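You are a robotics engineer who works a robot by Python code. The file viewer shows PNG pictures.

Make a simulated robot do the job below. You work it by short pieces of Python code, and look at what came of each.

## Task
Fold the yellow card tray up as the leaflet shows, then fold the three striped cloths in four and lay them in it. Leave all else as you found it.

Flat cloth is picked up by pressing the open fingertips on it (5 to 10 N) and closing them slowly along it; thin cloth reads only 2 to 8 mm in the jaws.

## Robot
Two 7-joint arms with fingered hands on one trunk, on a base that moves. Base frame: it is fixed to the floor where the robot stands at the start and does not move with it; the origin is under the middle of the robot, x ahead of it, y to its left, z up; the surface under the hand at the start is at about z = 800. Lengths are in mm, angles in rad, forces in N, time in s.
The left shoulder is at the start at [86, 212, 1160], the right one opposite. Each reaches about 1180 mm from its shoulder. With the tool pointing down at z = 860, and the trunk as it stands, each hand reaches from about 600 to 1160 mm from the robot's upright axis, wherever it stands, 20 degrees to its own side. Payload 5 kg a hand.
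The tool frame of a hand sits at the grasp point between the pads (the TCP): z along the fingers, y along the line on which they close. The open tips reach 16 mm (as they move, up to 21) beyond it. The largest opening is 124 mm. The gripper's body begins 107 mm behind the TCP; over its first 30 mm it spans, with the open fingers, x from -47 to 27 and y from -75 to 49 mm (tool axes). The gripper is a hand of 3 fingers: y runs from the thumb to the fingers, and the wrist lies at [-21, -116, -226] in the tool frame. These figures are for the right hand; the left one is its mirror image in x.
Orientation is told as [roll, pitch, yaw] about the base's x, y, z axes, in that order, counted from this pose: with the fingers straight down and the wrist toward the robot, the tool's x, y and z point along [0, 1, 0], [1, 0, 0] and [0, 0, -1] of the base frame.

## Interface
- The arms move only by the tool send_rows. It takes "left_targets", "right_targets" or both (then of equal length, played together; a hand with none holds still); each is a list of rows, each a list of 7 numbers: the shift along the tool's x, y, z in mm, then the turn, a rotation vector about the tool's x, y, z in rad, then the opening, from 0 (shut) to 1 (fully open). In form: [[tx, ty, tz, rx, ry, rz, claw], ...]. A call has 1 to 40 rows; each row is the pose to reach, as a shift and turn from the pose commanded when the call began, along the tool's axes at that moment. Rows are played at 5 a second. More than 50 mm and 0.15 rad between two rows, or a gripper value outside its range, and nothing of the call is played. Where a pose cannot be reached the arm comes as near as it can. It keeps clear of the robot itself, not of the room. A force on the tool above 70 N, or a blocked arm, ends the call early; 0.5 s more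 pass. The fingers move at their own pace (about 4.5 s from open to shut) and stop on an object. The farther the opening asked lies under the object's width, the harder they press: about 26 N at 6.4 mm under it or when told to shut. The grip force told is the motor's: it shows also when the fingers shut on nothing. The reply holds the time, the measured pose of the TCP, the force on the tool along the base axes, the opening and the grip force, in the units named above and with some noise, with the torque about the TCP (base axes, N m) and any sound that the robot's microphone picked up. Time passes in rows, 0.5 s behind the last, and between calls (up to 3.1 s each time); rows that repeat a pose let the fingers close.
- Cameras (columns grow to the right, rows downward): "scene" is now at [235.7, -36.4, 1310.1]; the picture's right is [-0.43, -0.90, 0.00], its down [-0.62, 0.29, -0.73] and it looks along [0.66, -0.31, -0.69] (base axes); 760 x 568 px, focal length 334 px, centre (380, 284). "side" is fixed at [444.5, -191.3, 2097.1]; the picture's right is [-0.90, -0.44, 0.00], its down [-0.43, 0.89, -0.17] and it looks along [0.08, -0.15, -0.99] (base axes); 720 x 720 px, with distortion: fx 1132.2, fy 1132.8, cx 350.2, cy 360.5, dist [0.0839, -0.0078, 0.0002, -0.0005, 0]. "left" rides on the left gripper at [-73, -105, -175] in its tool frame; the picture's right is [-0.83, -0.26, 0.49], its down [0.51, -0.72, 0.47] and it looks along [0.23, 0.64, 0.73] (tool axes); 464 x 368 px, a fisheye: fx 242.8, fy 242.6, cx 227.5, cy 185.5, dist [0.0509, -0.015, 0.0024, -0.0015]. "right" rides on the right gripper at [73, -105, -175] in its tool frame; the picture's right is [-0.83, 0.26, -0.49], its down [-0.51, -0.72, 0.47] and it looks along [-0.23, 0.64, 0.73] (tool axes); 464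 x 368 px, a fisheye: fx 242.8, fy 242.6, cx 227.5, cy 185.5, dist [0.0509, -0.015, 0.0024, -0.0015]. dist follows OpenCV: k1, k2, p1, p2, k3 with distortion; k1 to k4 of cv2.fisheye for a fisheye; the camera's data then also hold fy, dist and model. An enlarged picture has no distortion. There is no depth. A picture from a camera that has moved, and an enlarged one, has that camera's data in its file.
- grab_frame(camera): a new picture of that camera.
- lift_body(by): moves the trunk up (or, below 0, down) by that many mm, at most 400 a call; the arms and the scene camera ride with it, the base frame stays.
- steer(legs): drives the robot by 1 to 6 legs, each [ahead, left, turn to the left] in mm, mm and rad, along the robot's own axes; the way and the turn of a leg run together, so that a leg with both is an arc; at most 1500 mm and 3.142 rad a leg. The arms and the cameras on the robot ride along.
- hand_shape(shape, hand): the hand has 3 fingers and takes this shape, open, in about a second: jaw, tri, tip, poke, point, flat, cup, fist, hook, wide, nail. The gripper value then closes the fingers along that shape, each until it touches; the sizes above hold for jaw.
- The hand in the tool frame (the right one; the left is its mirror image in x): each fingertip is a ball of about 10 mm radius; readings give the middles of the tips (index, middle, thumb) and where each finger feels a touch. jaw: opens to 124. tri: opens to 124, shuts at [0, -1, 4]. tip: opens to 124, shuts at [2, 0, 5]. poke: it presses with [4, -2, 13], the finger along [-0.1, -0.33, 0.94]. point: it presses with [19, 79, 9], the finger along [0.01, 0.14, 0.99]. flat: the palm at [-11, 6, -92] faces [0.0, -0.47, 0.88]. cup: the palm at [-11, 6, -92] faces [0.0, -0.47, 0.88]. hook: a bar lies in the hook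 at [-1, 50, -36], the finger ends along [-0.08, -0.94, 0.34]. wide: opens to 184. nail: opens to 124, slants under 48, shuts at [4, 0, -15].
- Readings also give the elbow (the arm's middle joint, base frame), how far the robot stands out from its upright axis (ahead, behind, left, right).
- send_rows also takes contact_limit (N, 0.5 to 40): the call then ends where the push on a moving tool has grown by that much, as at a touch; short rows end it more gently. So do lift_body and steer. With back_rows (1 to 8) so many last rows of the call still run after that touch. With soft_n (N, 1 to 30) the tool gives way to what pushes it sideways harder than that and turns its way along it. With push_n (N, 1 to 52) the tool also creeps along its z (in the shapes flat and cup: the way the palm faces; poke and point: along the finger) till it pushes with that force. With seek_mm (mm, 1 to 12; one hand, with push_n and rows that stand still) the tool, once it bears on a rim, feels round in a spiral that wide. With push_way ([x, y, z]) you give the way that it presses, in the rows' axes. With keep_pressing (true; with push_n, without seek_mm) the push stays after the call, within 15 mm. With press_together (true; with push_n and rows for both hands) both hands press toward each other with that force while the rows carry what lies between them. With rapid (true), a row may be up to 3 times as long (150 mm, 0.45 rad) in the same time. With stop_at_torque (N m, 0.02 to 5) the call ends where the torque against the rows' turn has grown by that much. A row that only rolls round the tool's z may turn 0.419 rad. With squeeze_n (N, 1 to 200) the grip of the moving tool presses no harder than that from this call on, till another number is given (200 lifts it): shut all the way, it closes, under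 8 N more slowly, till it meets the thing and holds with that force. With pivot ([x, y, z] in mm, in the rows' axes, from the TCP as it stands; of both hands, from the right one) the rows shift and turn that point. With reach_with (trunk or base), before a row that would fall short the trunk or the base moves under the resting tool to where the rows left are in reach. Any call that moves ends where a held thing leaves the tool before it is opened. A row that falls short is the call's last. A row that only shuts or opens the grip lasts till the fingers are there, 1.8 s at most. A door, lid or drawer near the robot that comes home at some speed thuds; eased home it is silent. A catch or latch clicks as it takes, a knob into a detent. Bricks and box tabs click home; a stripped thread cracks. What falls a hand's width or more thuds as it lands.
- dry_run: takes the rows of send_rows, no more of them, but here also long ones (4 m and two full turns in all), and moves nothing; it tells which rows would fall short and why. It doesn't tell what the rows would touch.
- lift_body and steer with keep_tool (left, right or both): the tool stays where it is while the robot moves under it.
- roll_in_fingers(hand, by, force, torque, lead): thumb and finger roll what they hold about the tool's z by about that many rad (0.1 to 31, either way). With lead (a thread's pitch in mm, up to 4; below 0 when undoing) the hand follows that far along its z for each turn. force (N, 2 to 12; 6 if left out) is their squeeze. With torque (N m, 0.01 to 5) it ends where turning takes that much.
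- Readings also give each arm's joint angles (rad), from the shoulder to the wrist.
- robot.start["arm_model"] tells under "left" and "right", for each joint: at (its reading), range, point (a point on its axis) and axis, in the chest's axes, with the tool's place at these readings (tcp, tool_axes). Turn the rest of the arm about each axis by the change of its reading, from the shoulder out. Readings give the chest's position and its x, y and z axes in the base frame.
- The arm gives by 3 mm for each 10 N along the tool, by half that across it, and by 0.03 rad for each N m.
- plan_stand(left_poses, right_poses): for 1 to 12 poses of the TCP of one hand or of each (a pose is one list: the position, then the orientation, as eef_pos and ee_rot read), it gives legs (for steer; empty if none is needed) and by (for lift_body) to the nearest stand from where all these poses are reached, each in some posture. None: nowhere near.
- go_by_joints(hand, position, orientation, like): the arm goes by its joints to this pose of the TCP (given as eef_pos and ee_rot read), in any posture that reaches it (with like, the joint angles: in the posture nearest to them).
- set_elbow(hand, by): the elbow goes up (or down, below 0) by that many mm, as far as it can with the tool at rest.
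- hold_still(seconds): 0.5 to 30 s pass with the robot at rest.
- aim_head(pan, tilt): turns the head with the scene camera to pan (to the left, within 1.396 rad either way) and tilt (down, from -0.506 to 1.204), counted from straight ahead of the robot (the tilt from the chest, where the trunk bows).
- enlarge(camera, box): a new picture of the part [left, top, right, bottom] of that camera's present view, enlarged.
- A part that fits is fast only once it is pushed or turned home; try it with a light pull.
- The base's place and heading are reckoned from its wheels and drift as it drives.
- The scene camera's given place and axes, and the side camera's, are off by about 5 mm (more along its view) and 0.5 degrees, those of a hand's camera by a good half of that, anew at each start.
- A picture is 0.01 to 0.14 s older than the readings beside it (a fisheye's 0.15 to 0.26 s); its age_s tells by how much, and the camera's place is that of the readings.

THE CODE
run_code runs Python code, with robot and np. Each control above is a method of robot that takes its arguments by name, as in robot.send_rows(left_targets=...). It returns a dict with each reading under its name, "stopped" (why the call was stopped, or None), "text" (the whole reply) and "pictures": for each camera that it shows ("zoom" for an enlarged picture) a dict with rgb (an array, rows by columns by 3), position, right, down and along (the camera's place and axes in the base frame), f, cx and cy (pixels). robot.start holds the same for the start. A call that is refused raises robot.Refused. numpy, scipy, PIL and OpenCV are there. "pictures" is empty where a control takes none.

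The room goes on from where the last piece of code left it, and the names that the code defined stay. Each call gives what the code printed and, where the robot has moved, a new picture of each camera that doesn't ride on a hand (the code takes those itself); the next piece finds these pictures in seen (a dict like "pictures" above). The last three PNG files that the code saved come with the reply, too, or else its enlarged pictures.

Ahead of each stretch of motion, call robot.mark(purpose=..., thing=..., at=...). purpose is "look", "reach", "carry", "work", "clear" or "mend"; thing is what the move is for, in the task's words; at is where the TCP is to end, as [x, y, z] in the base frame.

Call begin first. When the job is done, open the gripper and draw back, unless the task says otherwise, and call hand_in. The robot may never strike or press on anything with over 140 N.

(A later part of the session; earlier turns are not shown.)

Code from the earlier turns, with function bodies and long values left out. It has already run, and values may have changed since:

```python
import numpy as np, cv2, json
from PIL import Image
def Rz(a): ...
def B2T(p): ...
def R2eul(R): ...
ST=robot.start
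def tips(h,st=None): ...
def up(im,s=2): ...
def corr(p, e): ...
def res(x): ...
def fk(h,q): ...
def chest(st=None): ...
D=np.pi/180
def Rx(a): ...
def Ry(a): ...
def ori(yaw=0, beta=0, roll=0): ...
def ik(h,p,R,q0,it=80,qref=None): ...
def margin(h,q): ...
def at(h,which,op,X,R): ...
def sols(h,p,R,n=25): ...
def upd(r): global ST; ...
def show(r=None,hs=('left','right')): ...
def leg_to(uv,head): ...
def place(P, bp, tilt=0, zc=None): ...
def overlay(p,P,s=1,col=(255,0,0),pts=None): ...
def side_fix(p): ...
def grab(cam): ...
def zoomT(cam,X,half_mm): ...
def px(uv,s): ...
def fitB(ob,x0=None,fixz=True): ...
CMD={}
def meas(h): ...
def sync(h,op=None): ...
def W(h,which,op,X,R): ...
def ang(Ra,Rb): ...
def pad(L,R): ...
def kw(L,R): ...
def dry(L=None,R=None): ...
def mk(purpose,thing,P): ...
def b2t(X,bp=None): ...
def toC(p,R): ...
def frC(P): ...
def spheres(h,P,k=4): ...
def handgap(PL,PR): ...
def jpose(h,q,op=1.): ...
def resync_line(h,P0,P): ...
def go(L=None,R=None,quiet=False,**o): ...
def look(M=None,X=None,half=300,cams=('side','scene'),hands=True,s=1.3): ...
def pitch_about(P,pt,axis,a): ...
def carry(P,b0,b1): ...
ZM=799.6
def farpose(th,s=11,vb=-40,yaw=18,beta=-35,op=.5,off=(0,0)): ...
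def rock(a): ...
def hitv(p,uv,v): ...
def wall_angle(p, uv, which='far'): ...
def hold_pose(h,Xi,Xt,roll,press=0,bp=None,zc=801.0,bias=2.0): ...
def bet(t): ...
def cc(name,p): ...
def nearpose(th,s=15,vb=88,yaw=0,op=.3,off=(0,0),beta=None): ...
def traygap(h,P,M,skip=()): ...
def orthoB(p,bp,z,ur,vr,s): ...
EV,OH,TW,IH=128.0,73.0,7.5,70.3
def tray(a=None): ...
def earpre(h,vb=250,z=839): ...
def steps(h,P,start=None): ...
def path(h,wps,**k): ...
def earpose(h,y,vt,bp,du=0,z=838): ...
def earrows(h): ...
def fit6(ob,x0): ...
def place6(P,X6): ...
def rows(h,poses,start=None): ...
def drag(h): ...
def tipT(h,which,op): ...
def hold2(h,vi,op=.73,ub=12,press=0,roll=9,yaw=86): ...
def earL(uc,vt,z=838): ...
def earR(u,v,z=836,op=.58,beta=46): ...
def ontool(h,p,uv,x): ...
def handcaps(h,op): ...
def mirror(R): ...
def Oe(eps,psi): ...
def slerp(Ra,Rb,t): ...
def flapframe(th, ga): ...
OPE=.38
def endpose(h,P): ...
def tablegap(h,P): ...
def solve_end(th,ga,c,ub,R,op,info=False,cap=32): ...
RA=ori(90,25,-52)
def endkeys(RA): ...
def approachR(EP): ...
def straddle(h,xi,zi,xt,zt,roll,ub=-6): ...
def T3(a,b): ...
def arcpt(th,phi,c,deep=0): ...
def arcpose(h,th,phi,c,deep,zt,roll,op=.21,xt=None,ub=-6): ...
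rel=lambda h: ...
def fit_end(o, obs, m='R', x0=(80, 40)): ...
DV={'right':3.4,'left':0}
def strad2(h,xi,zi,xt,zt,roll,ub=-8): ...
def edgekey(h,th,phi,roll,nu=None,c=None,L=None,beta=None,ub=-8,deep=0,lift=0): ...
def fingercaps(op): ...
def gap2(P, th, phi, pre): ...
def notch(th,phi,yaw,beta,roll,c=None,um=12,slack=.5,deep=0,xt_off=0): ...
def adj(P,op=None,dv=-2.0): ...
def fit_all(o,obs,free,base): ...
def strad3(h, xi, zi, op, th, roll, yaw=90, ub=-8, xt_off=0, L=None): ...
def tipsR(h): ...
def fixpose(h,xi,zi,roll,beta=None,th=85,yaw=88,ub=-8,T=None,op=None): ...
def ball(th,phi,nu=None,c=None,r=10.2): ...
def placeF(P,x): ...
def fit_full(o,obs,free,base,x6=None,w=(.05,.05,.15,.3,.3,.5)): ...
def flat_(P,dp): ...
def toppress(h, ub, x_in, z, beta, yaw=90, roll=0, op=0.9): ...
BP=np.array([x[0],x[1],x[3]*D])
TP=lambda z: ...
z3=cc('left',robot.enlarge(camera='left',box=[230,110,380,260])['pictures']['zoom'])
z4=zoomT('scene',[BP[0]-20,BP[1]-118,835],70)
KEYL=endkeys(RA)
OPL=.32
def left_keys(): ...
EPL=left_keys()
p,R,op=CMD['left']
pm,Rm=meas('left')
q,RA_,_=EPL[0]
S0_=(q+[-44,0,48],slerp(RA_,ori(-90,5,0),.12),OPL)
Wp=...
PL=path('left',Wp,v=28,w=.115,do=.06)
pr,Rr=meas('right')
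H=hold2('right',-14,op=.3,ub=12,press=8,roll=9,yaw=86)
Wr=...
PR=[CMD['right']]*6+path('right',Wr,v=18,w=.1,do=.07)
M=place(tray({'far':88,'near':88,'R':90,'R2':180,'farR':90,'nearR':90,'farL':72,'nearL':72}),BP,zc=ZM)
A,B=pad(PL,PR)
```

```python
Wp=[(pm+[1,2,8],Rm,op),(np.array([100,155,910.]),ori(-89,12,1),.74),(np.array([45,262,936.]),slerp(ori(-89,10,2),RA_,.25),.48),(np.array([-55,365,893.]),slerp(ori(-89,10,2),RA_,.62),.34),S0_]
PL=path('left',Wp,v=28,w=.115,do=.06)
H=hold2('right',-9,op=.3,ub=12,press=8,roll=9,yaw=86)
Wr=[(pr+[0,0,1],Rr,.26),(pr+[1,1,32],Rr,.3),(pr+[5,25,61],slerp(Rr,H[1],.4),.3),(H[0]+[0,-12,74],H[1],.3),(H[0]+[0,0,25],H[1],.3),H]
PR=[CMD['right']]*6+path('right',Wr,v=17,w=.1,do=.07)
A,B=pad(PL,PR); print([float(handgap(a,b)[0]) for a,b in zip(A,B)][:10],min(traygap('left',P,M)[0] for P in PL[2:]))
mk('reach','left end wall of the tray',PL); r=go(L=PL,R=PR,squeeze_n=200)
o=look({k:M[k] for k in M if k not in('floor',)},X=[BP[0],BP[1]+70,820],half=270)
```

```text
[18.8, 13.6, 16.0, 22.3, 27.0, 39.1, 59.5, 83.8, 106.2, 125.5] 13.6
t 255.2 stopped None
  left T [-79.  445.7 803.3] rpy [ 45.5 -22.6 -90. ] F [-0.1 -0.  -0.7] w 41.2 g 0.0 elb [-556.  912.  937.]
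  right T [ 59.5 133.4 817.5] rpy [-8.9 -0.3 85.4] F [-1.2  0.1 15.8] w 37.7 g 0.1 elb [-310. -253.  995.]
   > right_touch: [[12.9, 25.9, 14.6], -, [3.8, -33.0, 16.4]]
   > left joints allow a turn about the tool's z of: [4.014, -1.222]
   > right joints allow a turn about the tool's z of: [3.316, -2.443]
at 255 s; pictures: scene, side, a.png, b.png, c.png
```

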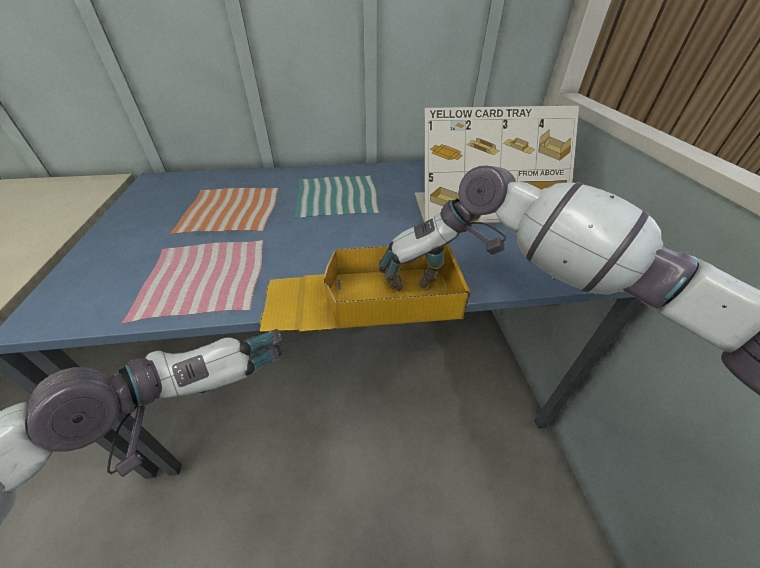

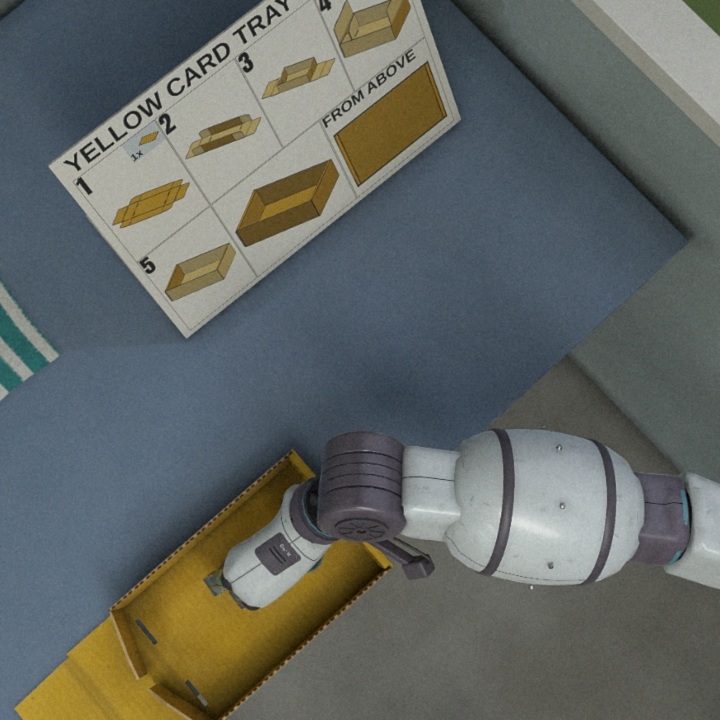

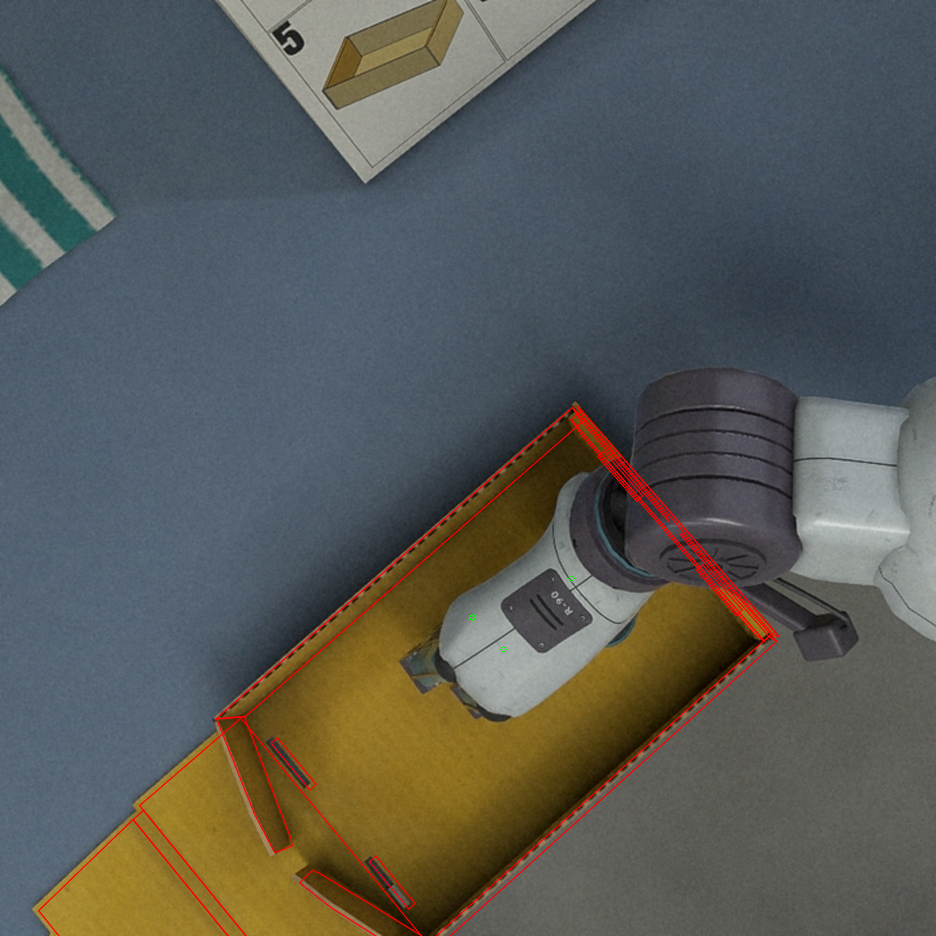

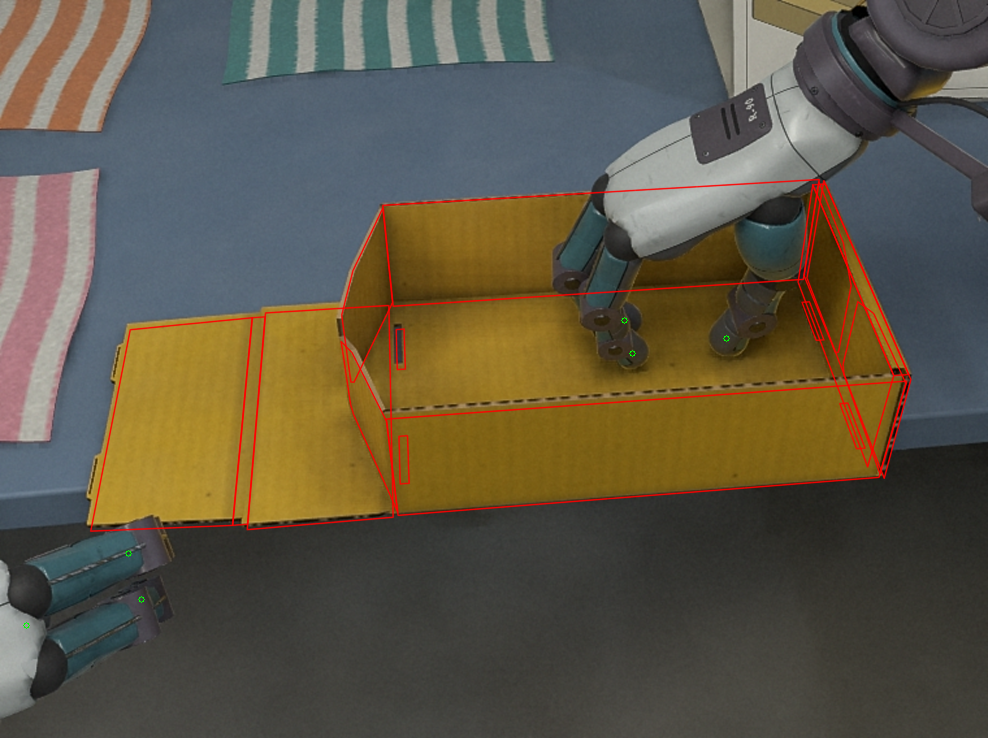

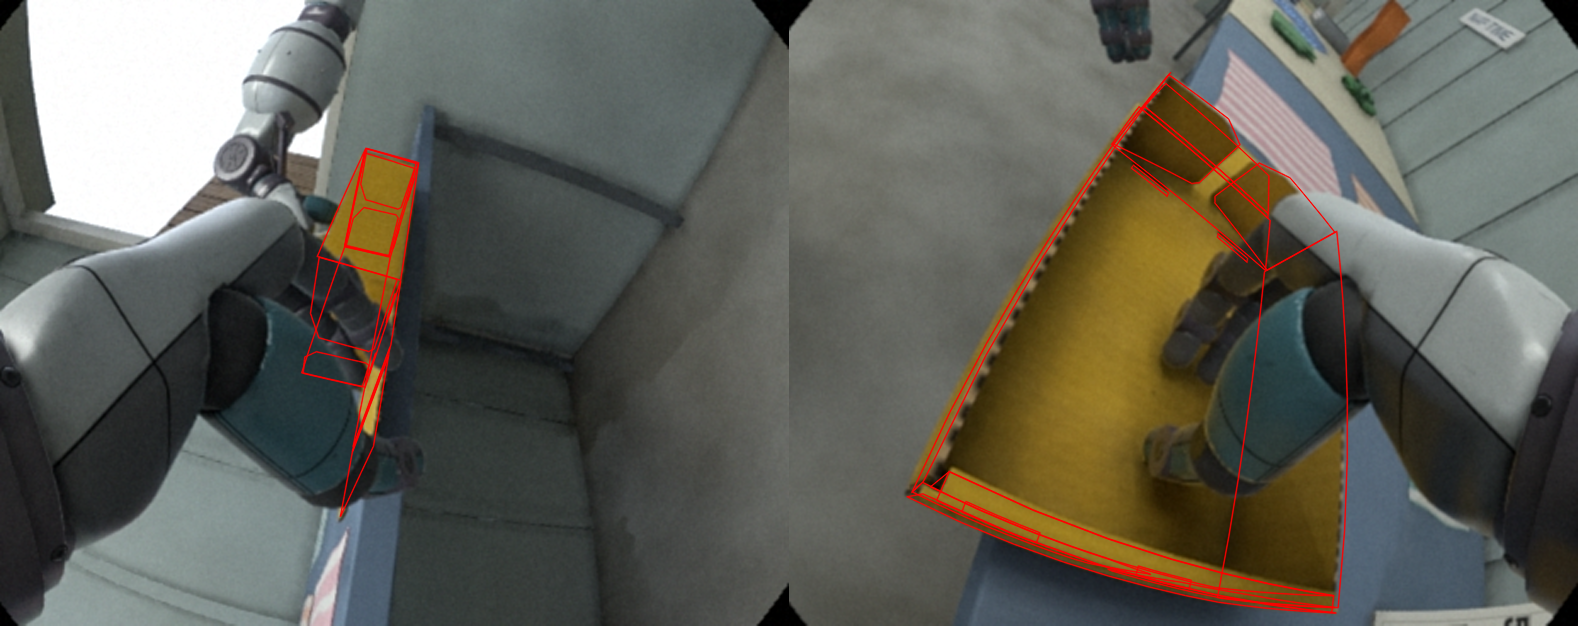

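```python
obs=[('side','R',1,(575,403),1.3),('side','far',1,(217,720),1.3),('scene','near',0,(396,512),1.3),('scene','near',1,(386,411),1.3),('scene','far',1,(384,205),1.3),('scene','R',3,(881,474),1.3),('scene','R',2,(909,375),1.3),('scene','Lin',2,(89,525),1.3),('scene','Lin',1,(127,325),1.3),('side','Lin',1,(34,909),1.3),('side','L',1,(134,806),1.3),('side','Lslot1',1,(275,737),1.3),('side','Lslot-1',2,(406,909),1.3)]
x=fit_full(o,obs,['far','near'],{'R':90,'R2':180,'far':88,'near':88},w=(.05,.05,1,.3,3,3))
BP=np.array([x[0],x[1],x[3]*D])
def leftface(phi,c,roll,th=89,op=OPL,gap=2,ub=-8):
    return strad3('left',*ball(th,phi,c=c,r=10),op,th,roll,ub=ub,xt_off=gap)
EPL=left_keys(); F=[leftface(157,34,-26,ub=-13),leftface(180,34,-21,ub=-10),leftface(200,38,-17),leftface(215,43,-13),leftface(228,49,-10,gap=0)]
q,RA_,_=EPL[0]; S1=(q+[-26,0,-9],RA_,OPL); S2=(q+[-1,0,-7],RA_,OPL)
PL=path('left',[S1,S2],v=16,ease=(1,1)); n1=len(PL)
PL+=path('left',EPL[1:]+F[:1],v=14,w=.08,start=S2)
print(len(PL),[tablegap('left',P)[0] for P in PL][:14],[float(handgap(P,CMD['right'])[0]) for P in F])
r=dry(L=PL)
```

```text
{'u': 43.0, 'v': 168.7, 'z': 0.7, 'yaw': -0.6, 'pitch': 0.1, 'roll': 0.3, 'far': 90.4, 'near': 89.4} [-0.4  0.  -0.4  0.6  0.2 -0.6 -0.3  0.  -1.4 -0.3  0.5  0.7  0.1  0.6 -0.3  0.4  0.6  0.1  0.4  0.5  1.1 -0.9 -0.5 -0.4 -0.2 -0.8  0.1  0.   0.7
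  0.   0.3  1. ]
index 29.809889696691954 102.68932276261947 beta 47.9 thumb [ -5.7 -14.1  61.4] op 0.32
index 37.982793812327174 89.33826011507301 beta 34.2 thumb [ -2.3 -14.   59.1] op 0.32
index 44.30238188419756 74.68400729651822 beta 17.6 thumb [ -0.  -14.1  60.1] op 0.32
index 46.880959980808406 60.85680419139466 beta 4.0 thumb [  0.2 -13.2  59.8] op 0.32
index 46.66609888177885 46.68398116840396 beta 16.9 thumb [  0.4 -11.6  31.8] op 0.32
30 [56.0, 53.1, 49.8, 44.8, 38.6, 29.4, 17.9, 11.4, 11.3, 11.0, 10.6, 13.9, 18.6, 17.5] [76.4, 63.4, 43.1, 28.9, 29.2]
dry: every row is in reach
left fingertips at the last pose, as now bent (base frame): [[544.0, -35.0, 902.0], [566.0, -37.0, 910.0], [568.0, 3.0, 861.0]]
at 255 s; pictures: scene, side
```

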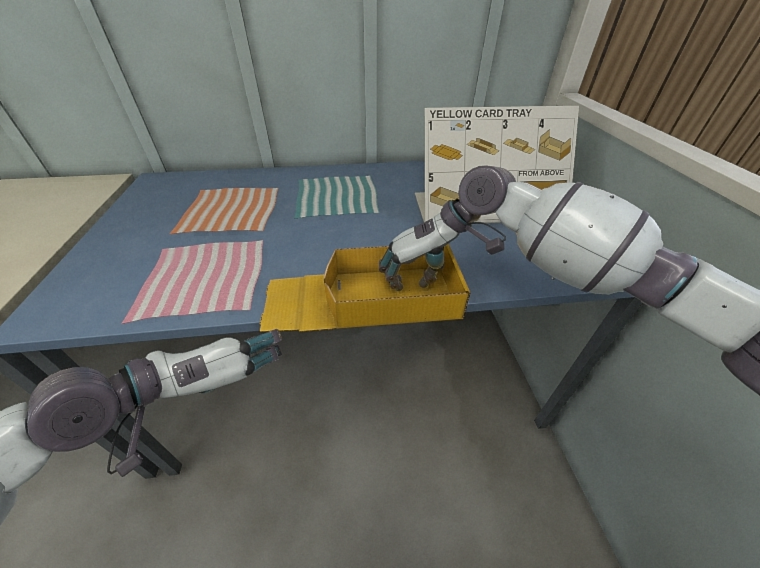

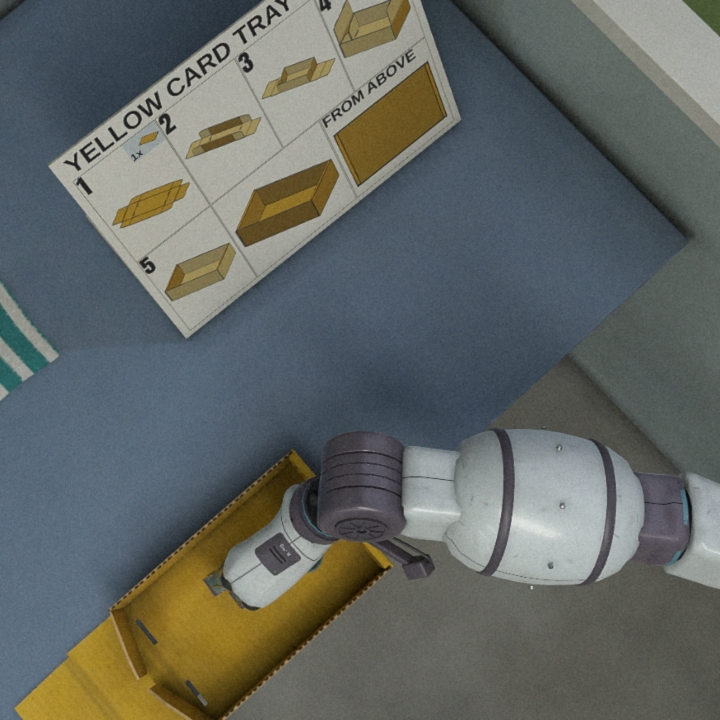

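```python
PL=path('left',[S1,S2],v=16,ease=(1,1))
PL+=path('left',EPL[1:3],v=9,w=.08,start=S2); print(len(PL))
mk('work','left end wall of the tray',PL); r=go(L=PL)
print(rel('left'))
M=place(tray({'far':88,'near':88,'R':90,'R2':180,'farR':90,'nearR':90,'farL':72,'nearL':72,'L':28,'L2':0}),BP,zc=ZM)
o=look({k:M[k] for k in ('L','Lin','far','near')},X=[BP[0],BP[1]+130,830],half=170)
```

```text
17
t 259.1 stopped None
  left T [-32.6 449.5 809.1] rpy [ 49.6 -27.3 -91.3] F [-1.8  1.2 -2.8] w 40.9 g 0.1 elb [-543.  893.  907.]
  right T [ 61.  131.8 818.2] rpy [-9.  -0.7 85.2] F [ 2.3 -2.9 17.4] w 38.0 g 0.0 elb [-311. -253.  994.]
   > left_touch: [-, [22.8, 52.5, -3.8], -]
   > right_touch: [[13.4, 30.3, 15.5], -, -]
   > left joints allow a turn about the tool's z of: [4.189, -3.84]
[[ -78.  -123.4   14.8]
 [ -61.3 -131.1   30.4]
 [ -73.2 -179.6   -6.3]]
at 259 s; pictures: scene, side, a.png, b.png, c.png
```

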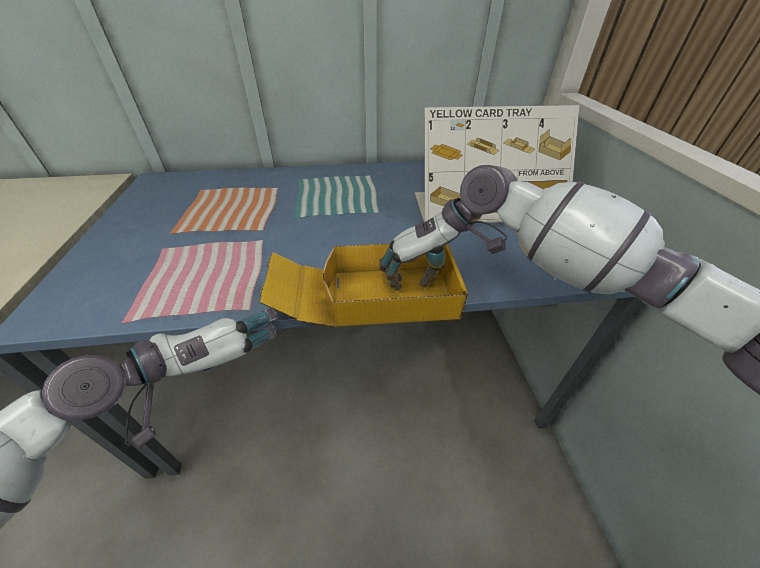

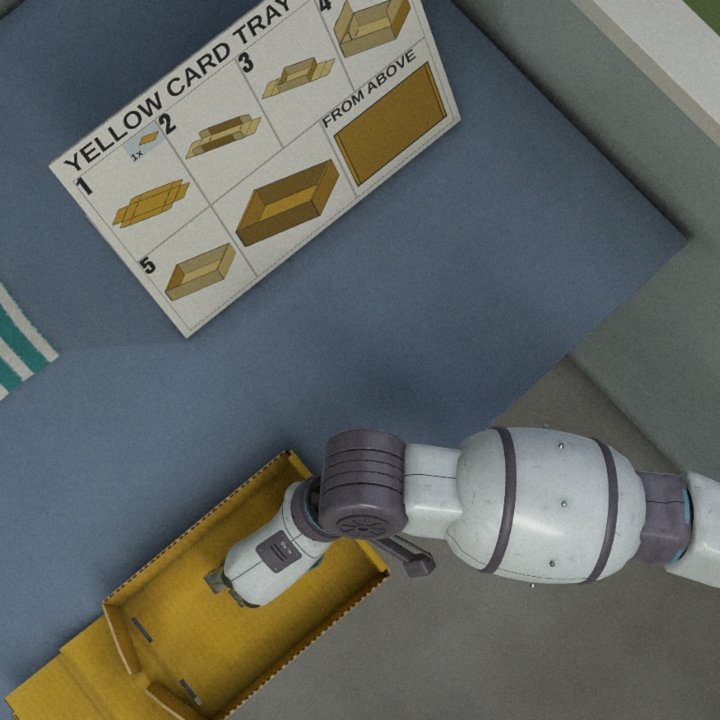

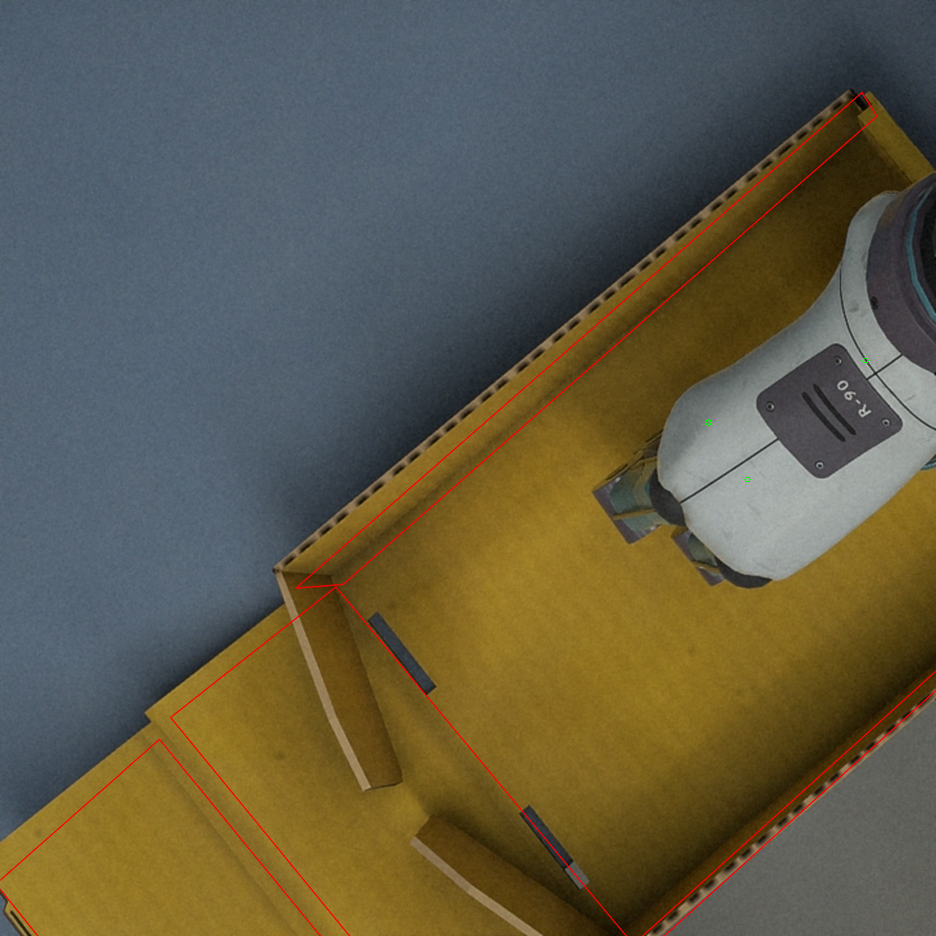

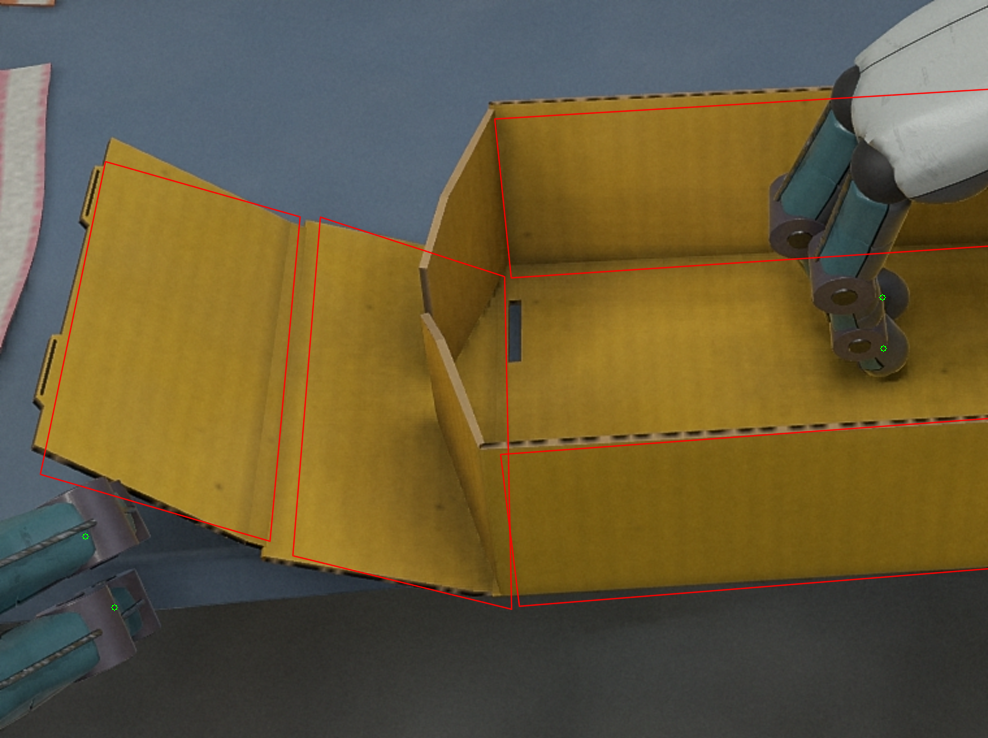

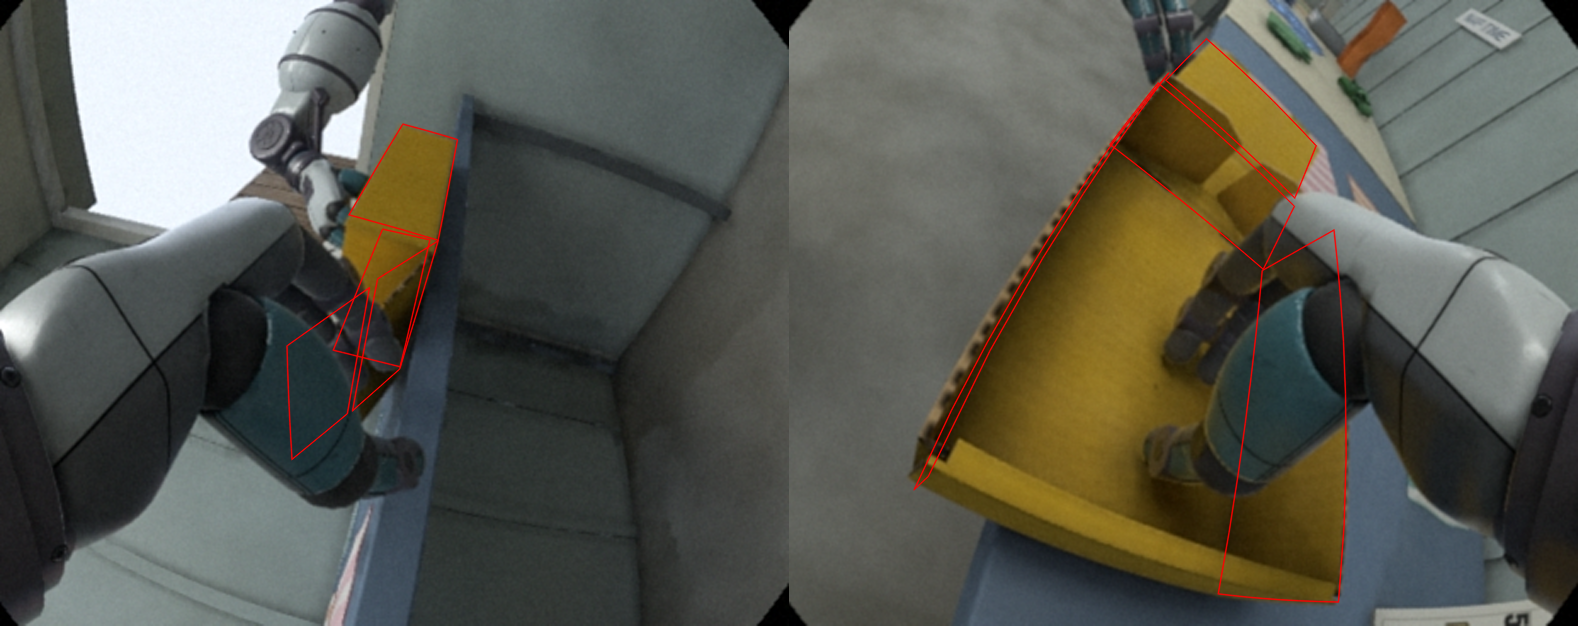

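```python
obs=[('side','far',2,(853,91),1.3),('side','far',1,(277,571),1.3),('scene','near',0,(504,594),1.3),('scene','near',1,(481,446),1.3),('scene','far',1,(490,104),1.3),('scene','Lin',2,(34,447),1.3),('scene','Lin',1,(112,140),1.3),('scene','L',2,(262,558),1.3),('side','L',1,(147,715),1.3),('side','Lslot1',1,(377,613),1.3),('side','Lslot-1',2,(581,888),1.3),('side','R',1,(869,94),1.3),('side','farL',3,(365,789),1.3),('side','nearL',3,(415,839),1.3)]
x=fit_full(o,obs,['far','near','L','L2','farL','nearL'],{'R':90,'R2':180,'far':86,'near':86,'L':18,'L2':20,'farL':72,'nearL':72},w=(.05,.05,1,.3,3,3))
BP=np.array([x[0],x[1],x[3]*D])
_tipT0=tipT if '_tipT0' not in globals() else _tipT0
def tipT(h,which,op):
    t=_tipT0(h,which,op).copy()
    if op>1 and which!='tcp': t[2]-=23*((op-1)/.484)**1.45; t[1]+=np.sign(t[1])*2*(op-1)
    return t
def thumbpiv(xt,beta,op,press=0,ub=0,yaw=90,roll=0):
    R=ori(yaw+BP[2]/D,beta,roll); X=b2t([ub,EV-xt,801+10-press]); P=(X-R@tipT('right','thumb',op),R,op)
    return P
def fing(P,w='fingers'): 
    Y=Rz(-BP[2])@(P[0]+P[1]@tipT('right',w,P[2])-[BP[0],BP[1],ZM]); return np.array([Y[0],EV-Y[1],Y[2]]).round(1)
M=place(tray({'far':86,'near':86,'R':90,'R2':180,'farR':90,'nearR':90,'farL':72,'nearL':72,'L':14,'L2':10}),BP,zc=ZM)
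for a in ((118,14.5,1.18),(118,17,.98),(118,26,.98),(118,36,.98),(118,38,.7),(118,34,.4),(118,30,.15)):
    P=thumbpiv(*a,ub=-3); print(a,fing(P,'index'),fing(P,'middle'),traygap('right',P,M,skip=('floor',)),handgap(CMD['left'],P))
```

```text
{'u': 45.3, 'v': 172.7, 'z': 0.3, 'yaw': -2.0, 'pitch': 0.0, 'roll': 0.3, 'far': 85.6, 'near': 86.5, 'L': 19.3, 'L2': 20.2, 'farL': 72.3, 'nearL': 74.3} [ 0.2 -0.2 -0.4  0.5 -1.3 -0.3 -0.1 -0.1 -0.2 -0.1  0.2  0.  -0.5 -0.2  0.9  0.7  1.  -1.1  0.6 -0.4 -0.   0.3 -0.8  0.3 -0.  -0.1  0.1  0.1  0.1
  0.2  0.3 -0.4  0.   0.8]
(118, 14.5, 1.18) [-11.7 -42.7  51.7] [ 12.5 -43.8  52. ] (-5.1, 'index1', 'nearL') (np.float64(77.5), 'middle1', 'index2')
(118, 17, 0.98) [-11.7 -16.8  51.3] [ 12.5 -17.7  51.6] (-9.2, 'middle2', 'farL') (np.float64(97.3), 'middle1', 'index2')
(118, 26, 0.98) [-11.7  -8.9  71.9] [12.5 -9.7 72.4] (3.8, 'middle2', 'farL') (np.float64(106.0), 'middle1', 'index2')
(118, 36, 0.98) [-11.7   3.6  93. ] [12.5  2.8 93.6] (24.8, 'middle2', 'farL') (np.float64(121.5), 'middle1', 'index2')
(118, 38, 0.7) [-11.7  33.4  76. ] [12.5 32.9 76.4] (10.6, 'wrist', 'Rtop') (np.float64(142.9), 'middle1', 'index2')
(118, 34, 0.4) [-11.7  59.5  49.4] [12.5 59.1 49.7] (8.7, 'wrist', 'Rtop') (np.float64(164.4), 'middle1', 'index2')
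(118, 30, 0.15) [-11.7  83.4  30. ] [12.5 83.2 30.1] (9.5, 'wrist', 'Rtop') (np.float64(180.4), 'middle1', 'index1')
at 259 s; pictures: none, as the robot has not moved
```

```python
def mix(A,B,t): return (A[0]+(B[0]-A[0])*t,slerp(A[1],B[1],t),A[2]+(B[2]-A[2])*t)
Lrest=mix(S2,EPL[1],.4)
PL=path('left',[EPL[1],Lrest],v=12,w=.08)
pr,Rr=meas('right')
Wr=[(pr+[0,2,14],Rr,.36),thumbpiv(165,8,.75,press=-42,ub=3,roll=-4),thumbpiv(126,13,1.14,press=-46,ub=-2),thumbpiv(118,13.5,1.24,press=-24,ub=-3),thumbpiv(118,13.5,1.24,press=9,ub=-3)]
PR=[CMD['right']]*3+path('right',Wr,v=14,w=.1,do=.065)
print(len(PL),len(PR),[traygap('right',P,M,skip=('floor',))[0] for P in PR]); r=dry(L=PL,R=PR)
if 'every row is in reach' in r['text']:
    mk('mend','left ears of the tray',PR); r=go(L=PL,R=PR)
    print(ST['right_fingertips'],[(Rz(-BP[2])@(t-[BP[0],BP[1],ZM])*[1,-1,1]+[0,128,0]).round(1) for t in B2T(tips('right'))])
    o=look({k:M[k] for k in ('L','Lin','far','near')},X=[BP[0],BP[1]+130,830],half=170)
```

```text
6 23 [8.0, 8.0, 8.0, 8.4, 12.8, 19.6, 26.3, 34.0, 42.6, 50.6, 54.1, 45.3, 36.0, 26.8, 16.8, 12.5, 16.3, 23.2, 20.8, 10.9, 1.7, -5.4, -8.3]
dry: every row is in reach
left fingertips at the last pose, as now bent (base frame): [[541.0, 127.0, 765.0], [558.0, 129.0, 782.0], [567.0, 179.0, 747.0]]
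right fingertips at the last pose, as now bent (base frame): [[563.0, -10.0, 820.0], [584.0, -21.0, 820.0], [546.0, -65.0, 808.0]]
t 264.2 stopped None
  left T [-33.6 448.1 761.1] rpy [ 51.9 -25.2 -90.8] F [-0.1  0.1 -0.9] w 40.9 g 0.1 elb [-553.  880.  885.]
  right T [ 47.4 271.2 821.6] rpy [ -0.1 -12.   87.9] F [0.6 2.5 8. ] w 149.1 g 0.0 elb [-267. -179.  958.]
   > right_touch: [-, -, [-6.5, -97.1, 1.1]]
   > left joints allow a turn about the tool's z of: [4.189, -4.189]
   > right joints allow a turn about the tool's z of: [3.491, -2.443]
[[7.8, 83.1, -0.6], [-14.6, 85.3, -3.2], [-1.4, -87.7, -7.7]] [array([ -9. , -51.7,  39.8]), array([ 13.4, -53.3,  42.9]), array([ -0. , 116.9,  11.3])]
at 268 s; pictures: scene, side, a.png, b.png, c.png
```

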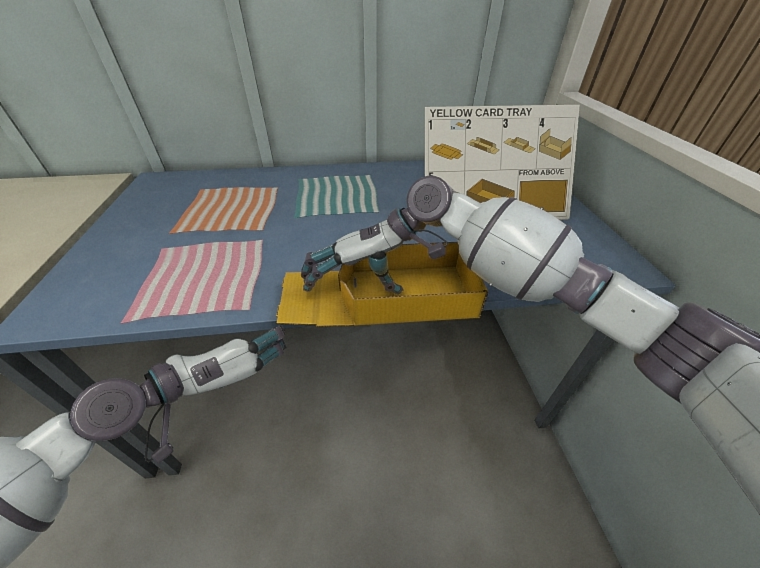

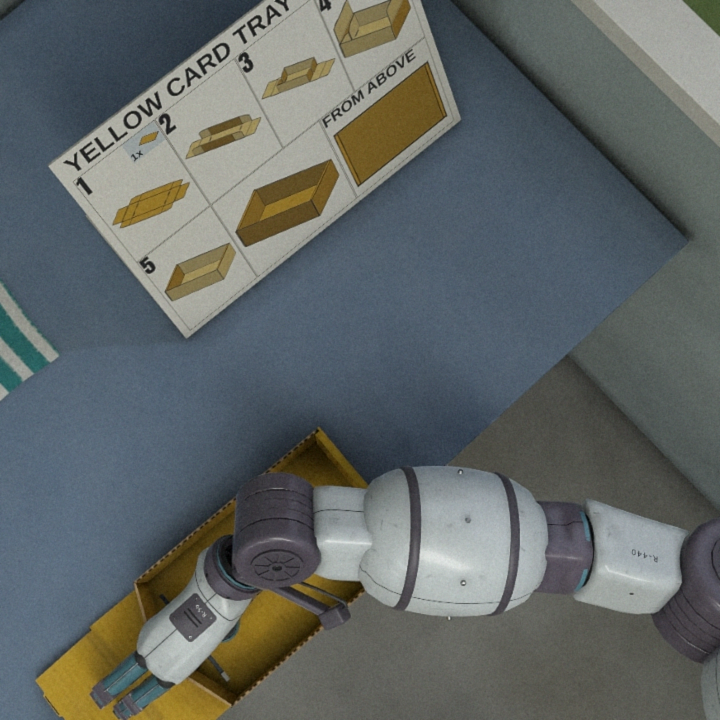

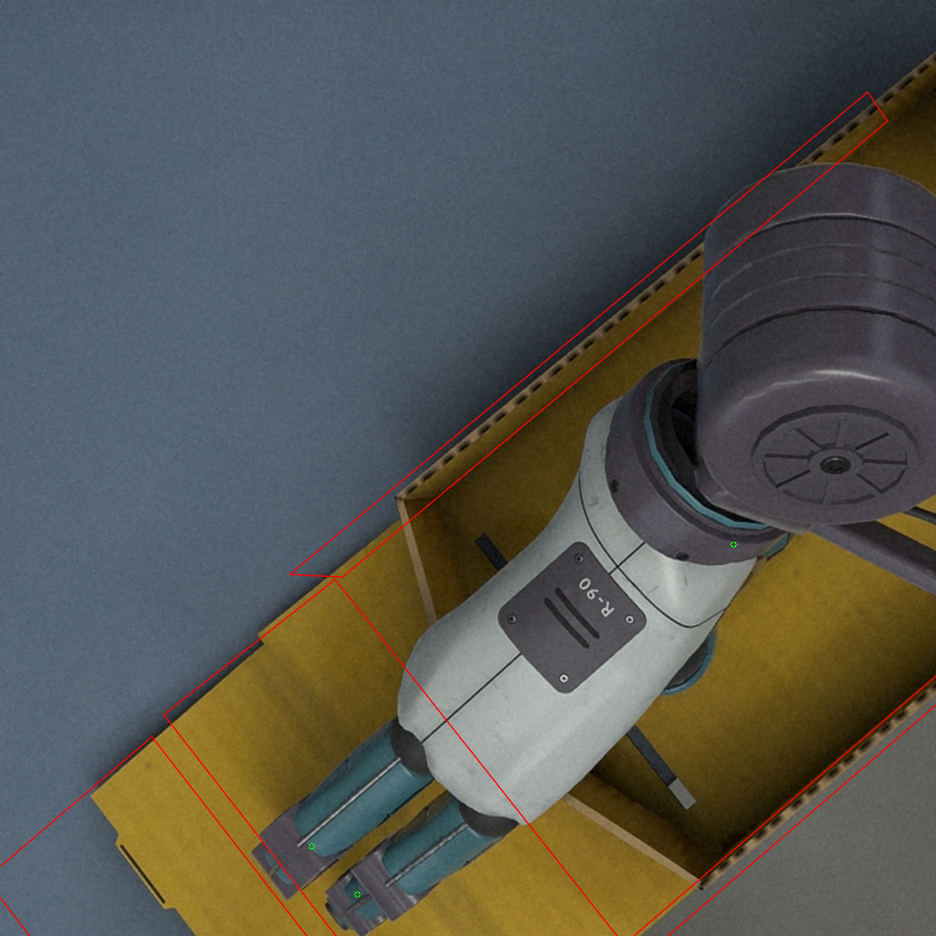

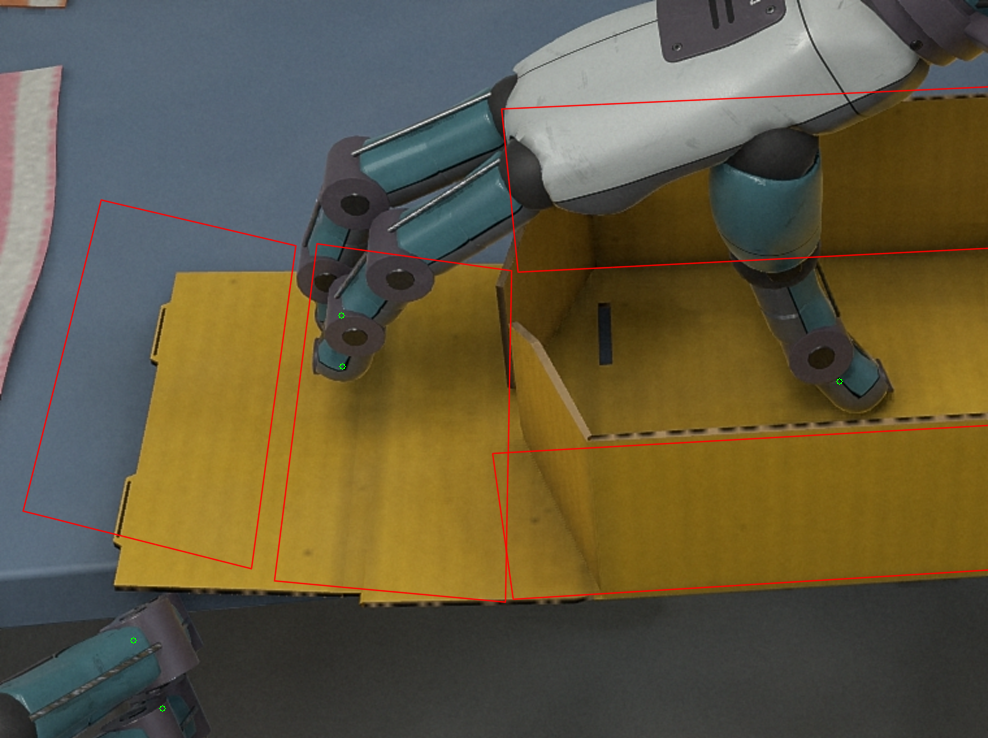

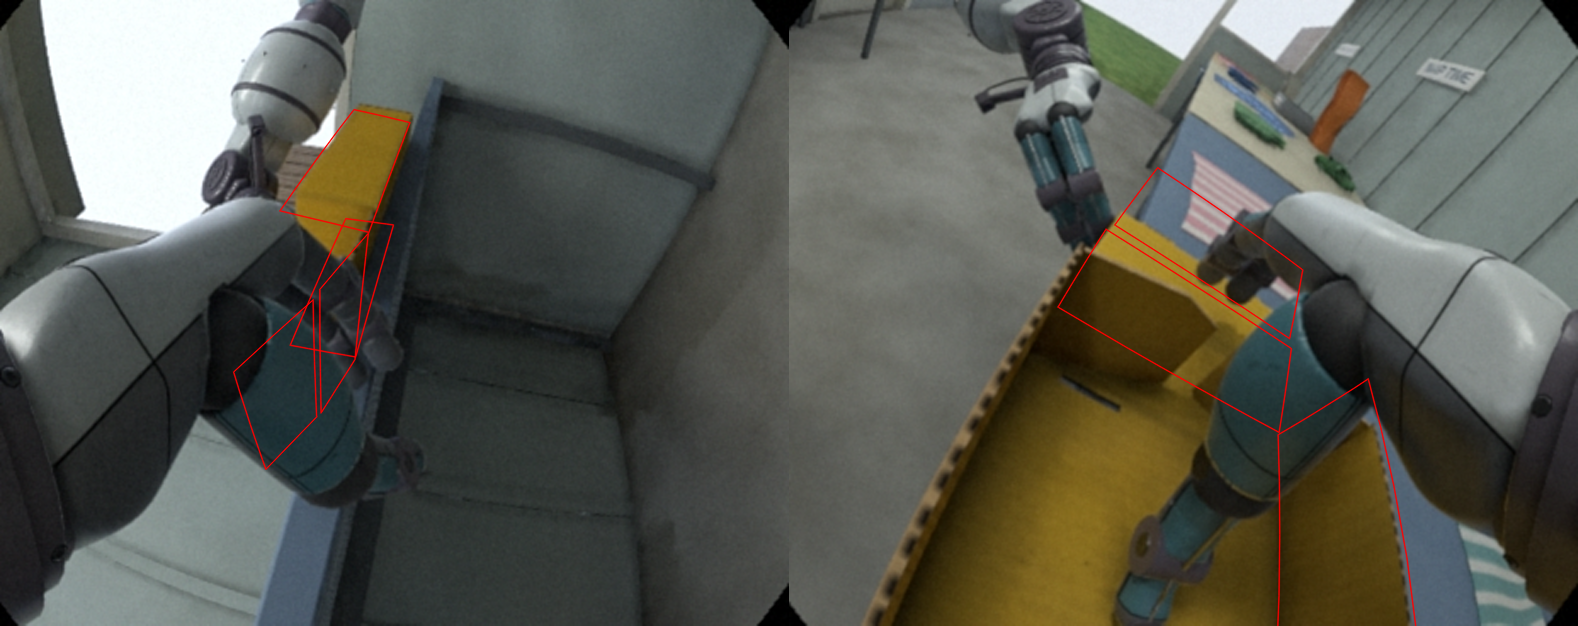

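```python
r=upd(robot.hold_still(seconds=0.5)); show()
o=look(None,X=[BP[0],BP[1]+20,830],half=260)
```

```text
t 269.6 stopped None
  left T [-33.7 447.9 761.4] rpy [ 51.9 -25.2 -90.8] F [-0.2  0.  -0.8] w 40.9 g 0.1 elb [-553.  880.  885.]
  right T [ 48.2 269.1 822.3] rpy [ -0.2 -12.   87.9] F [ 0.3 -0.4 10. ] w 154.0 g 0.1 elb [-267. -180.  959.]
   > left_mean force: [-0.18, 0.08, -0.84]
   > right_mean force: [-0.27, -1.63, 9.8]
   > right_touch: [-, -, [-5.5, -96.7, 0.5]]
at 270 s; pictures: scene, side, a.png, b.png, c.png
```

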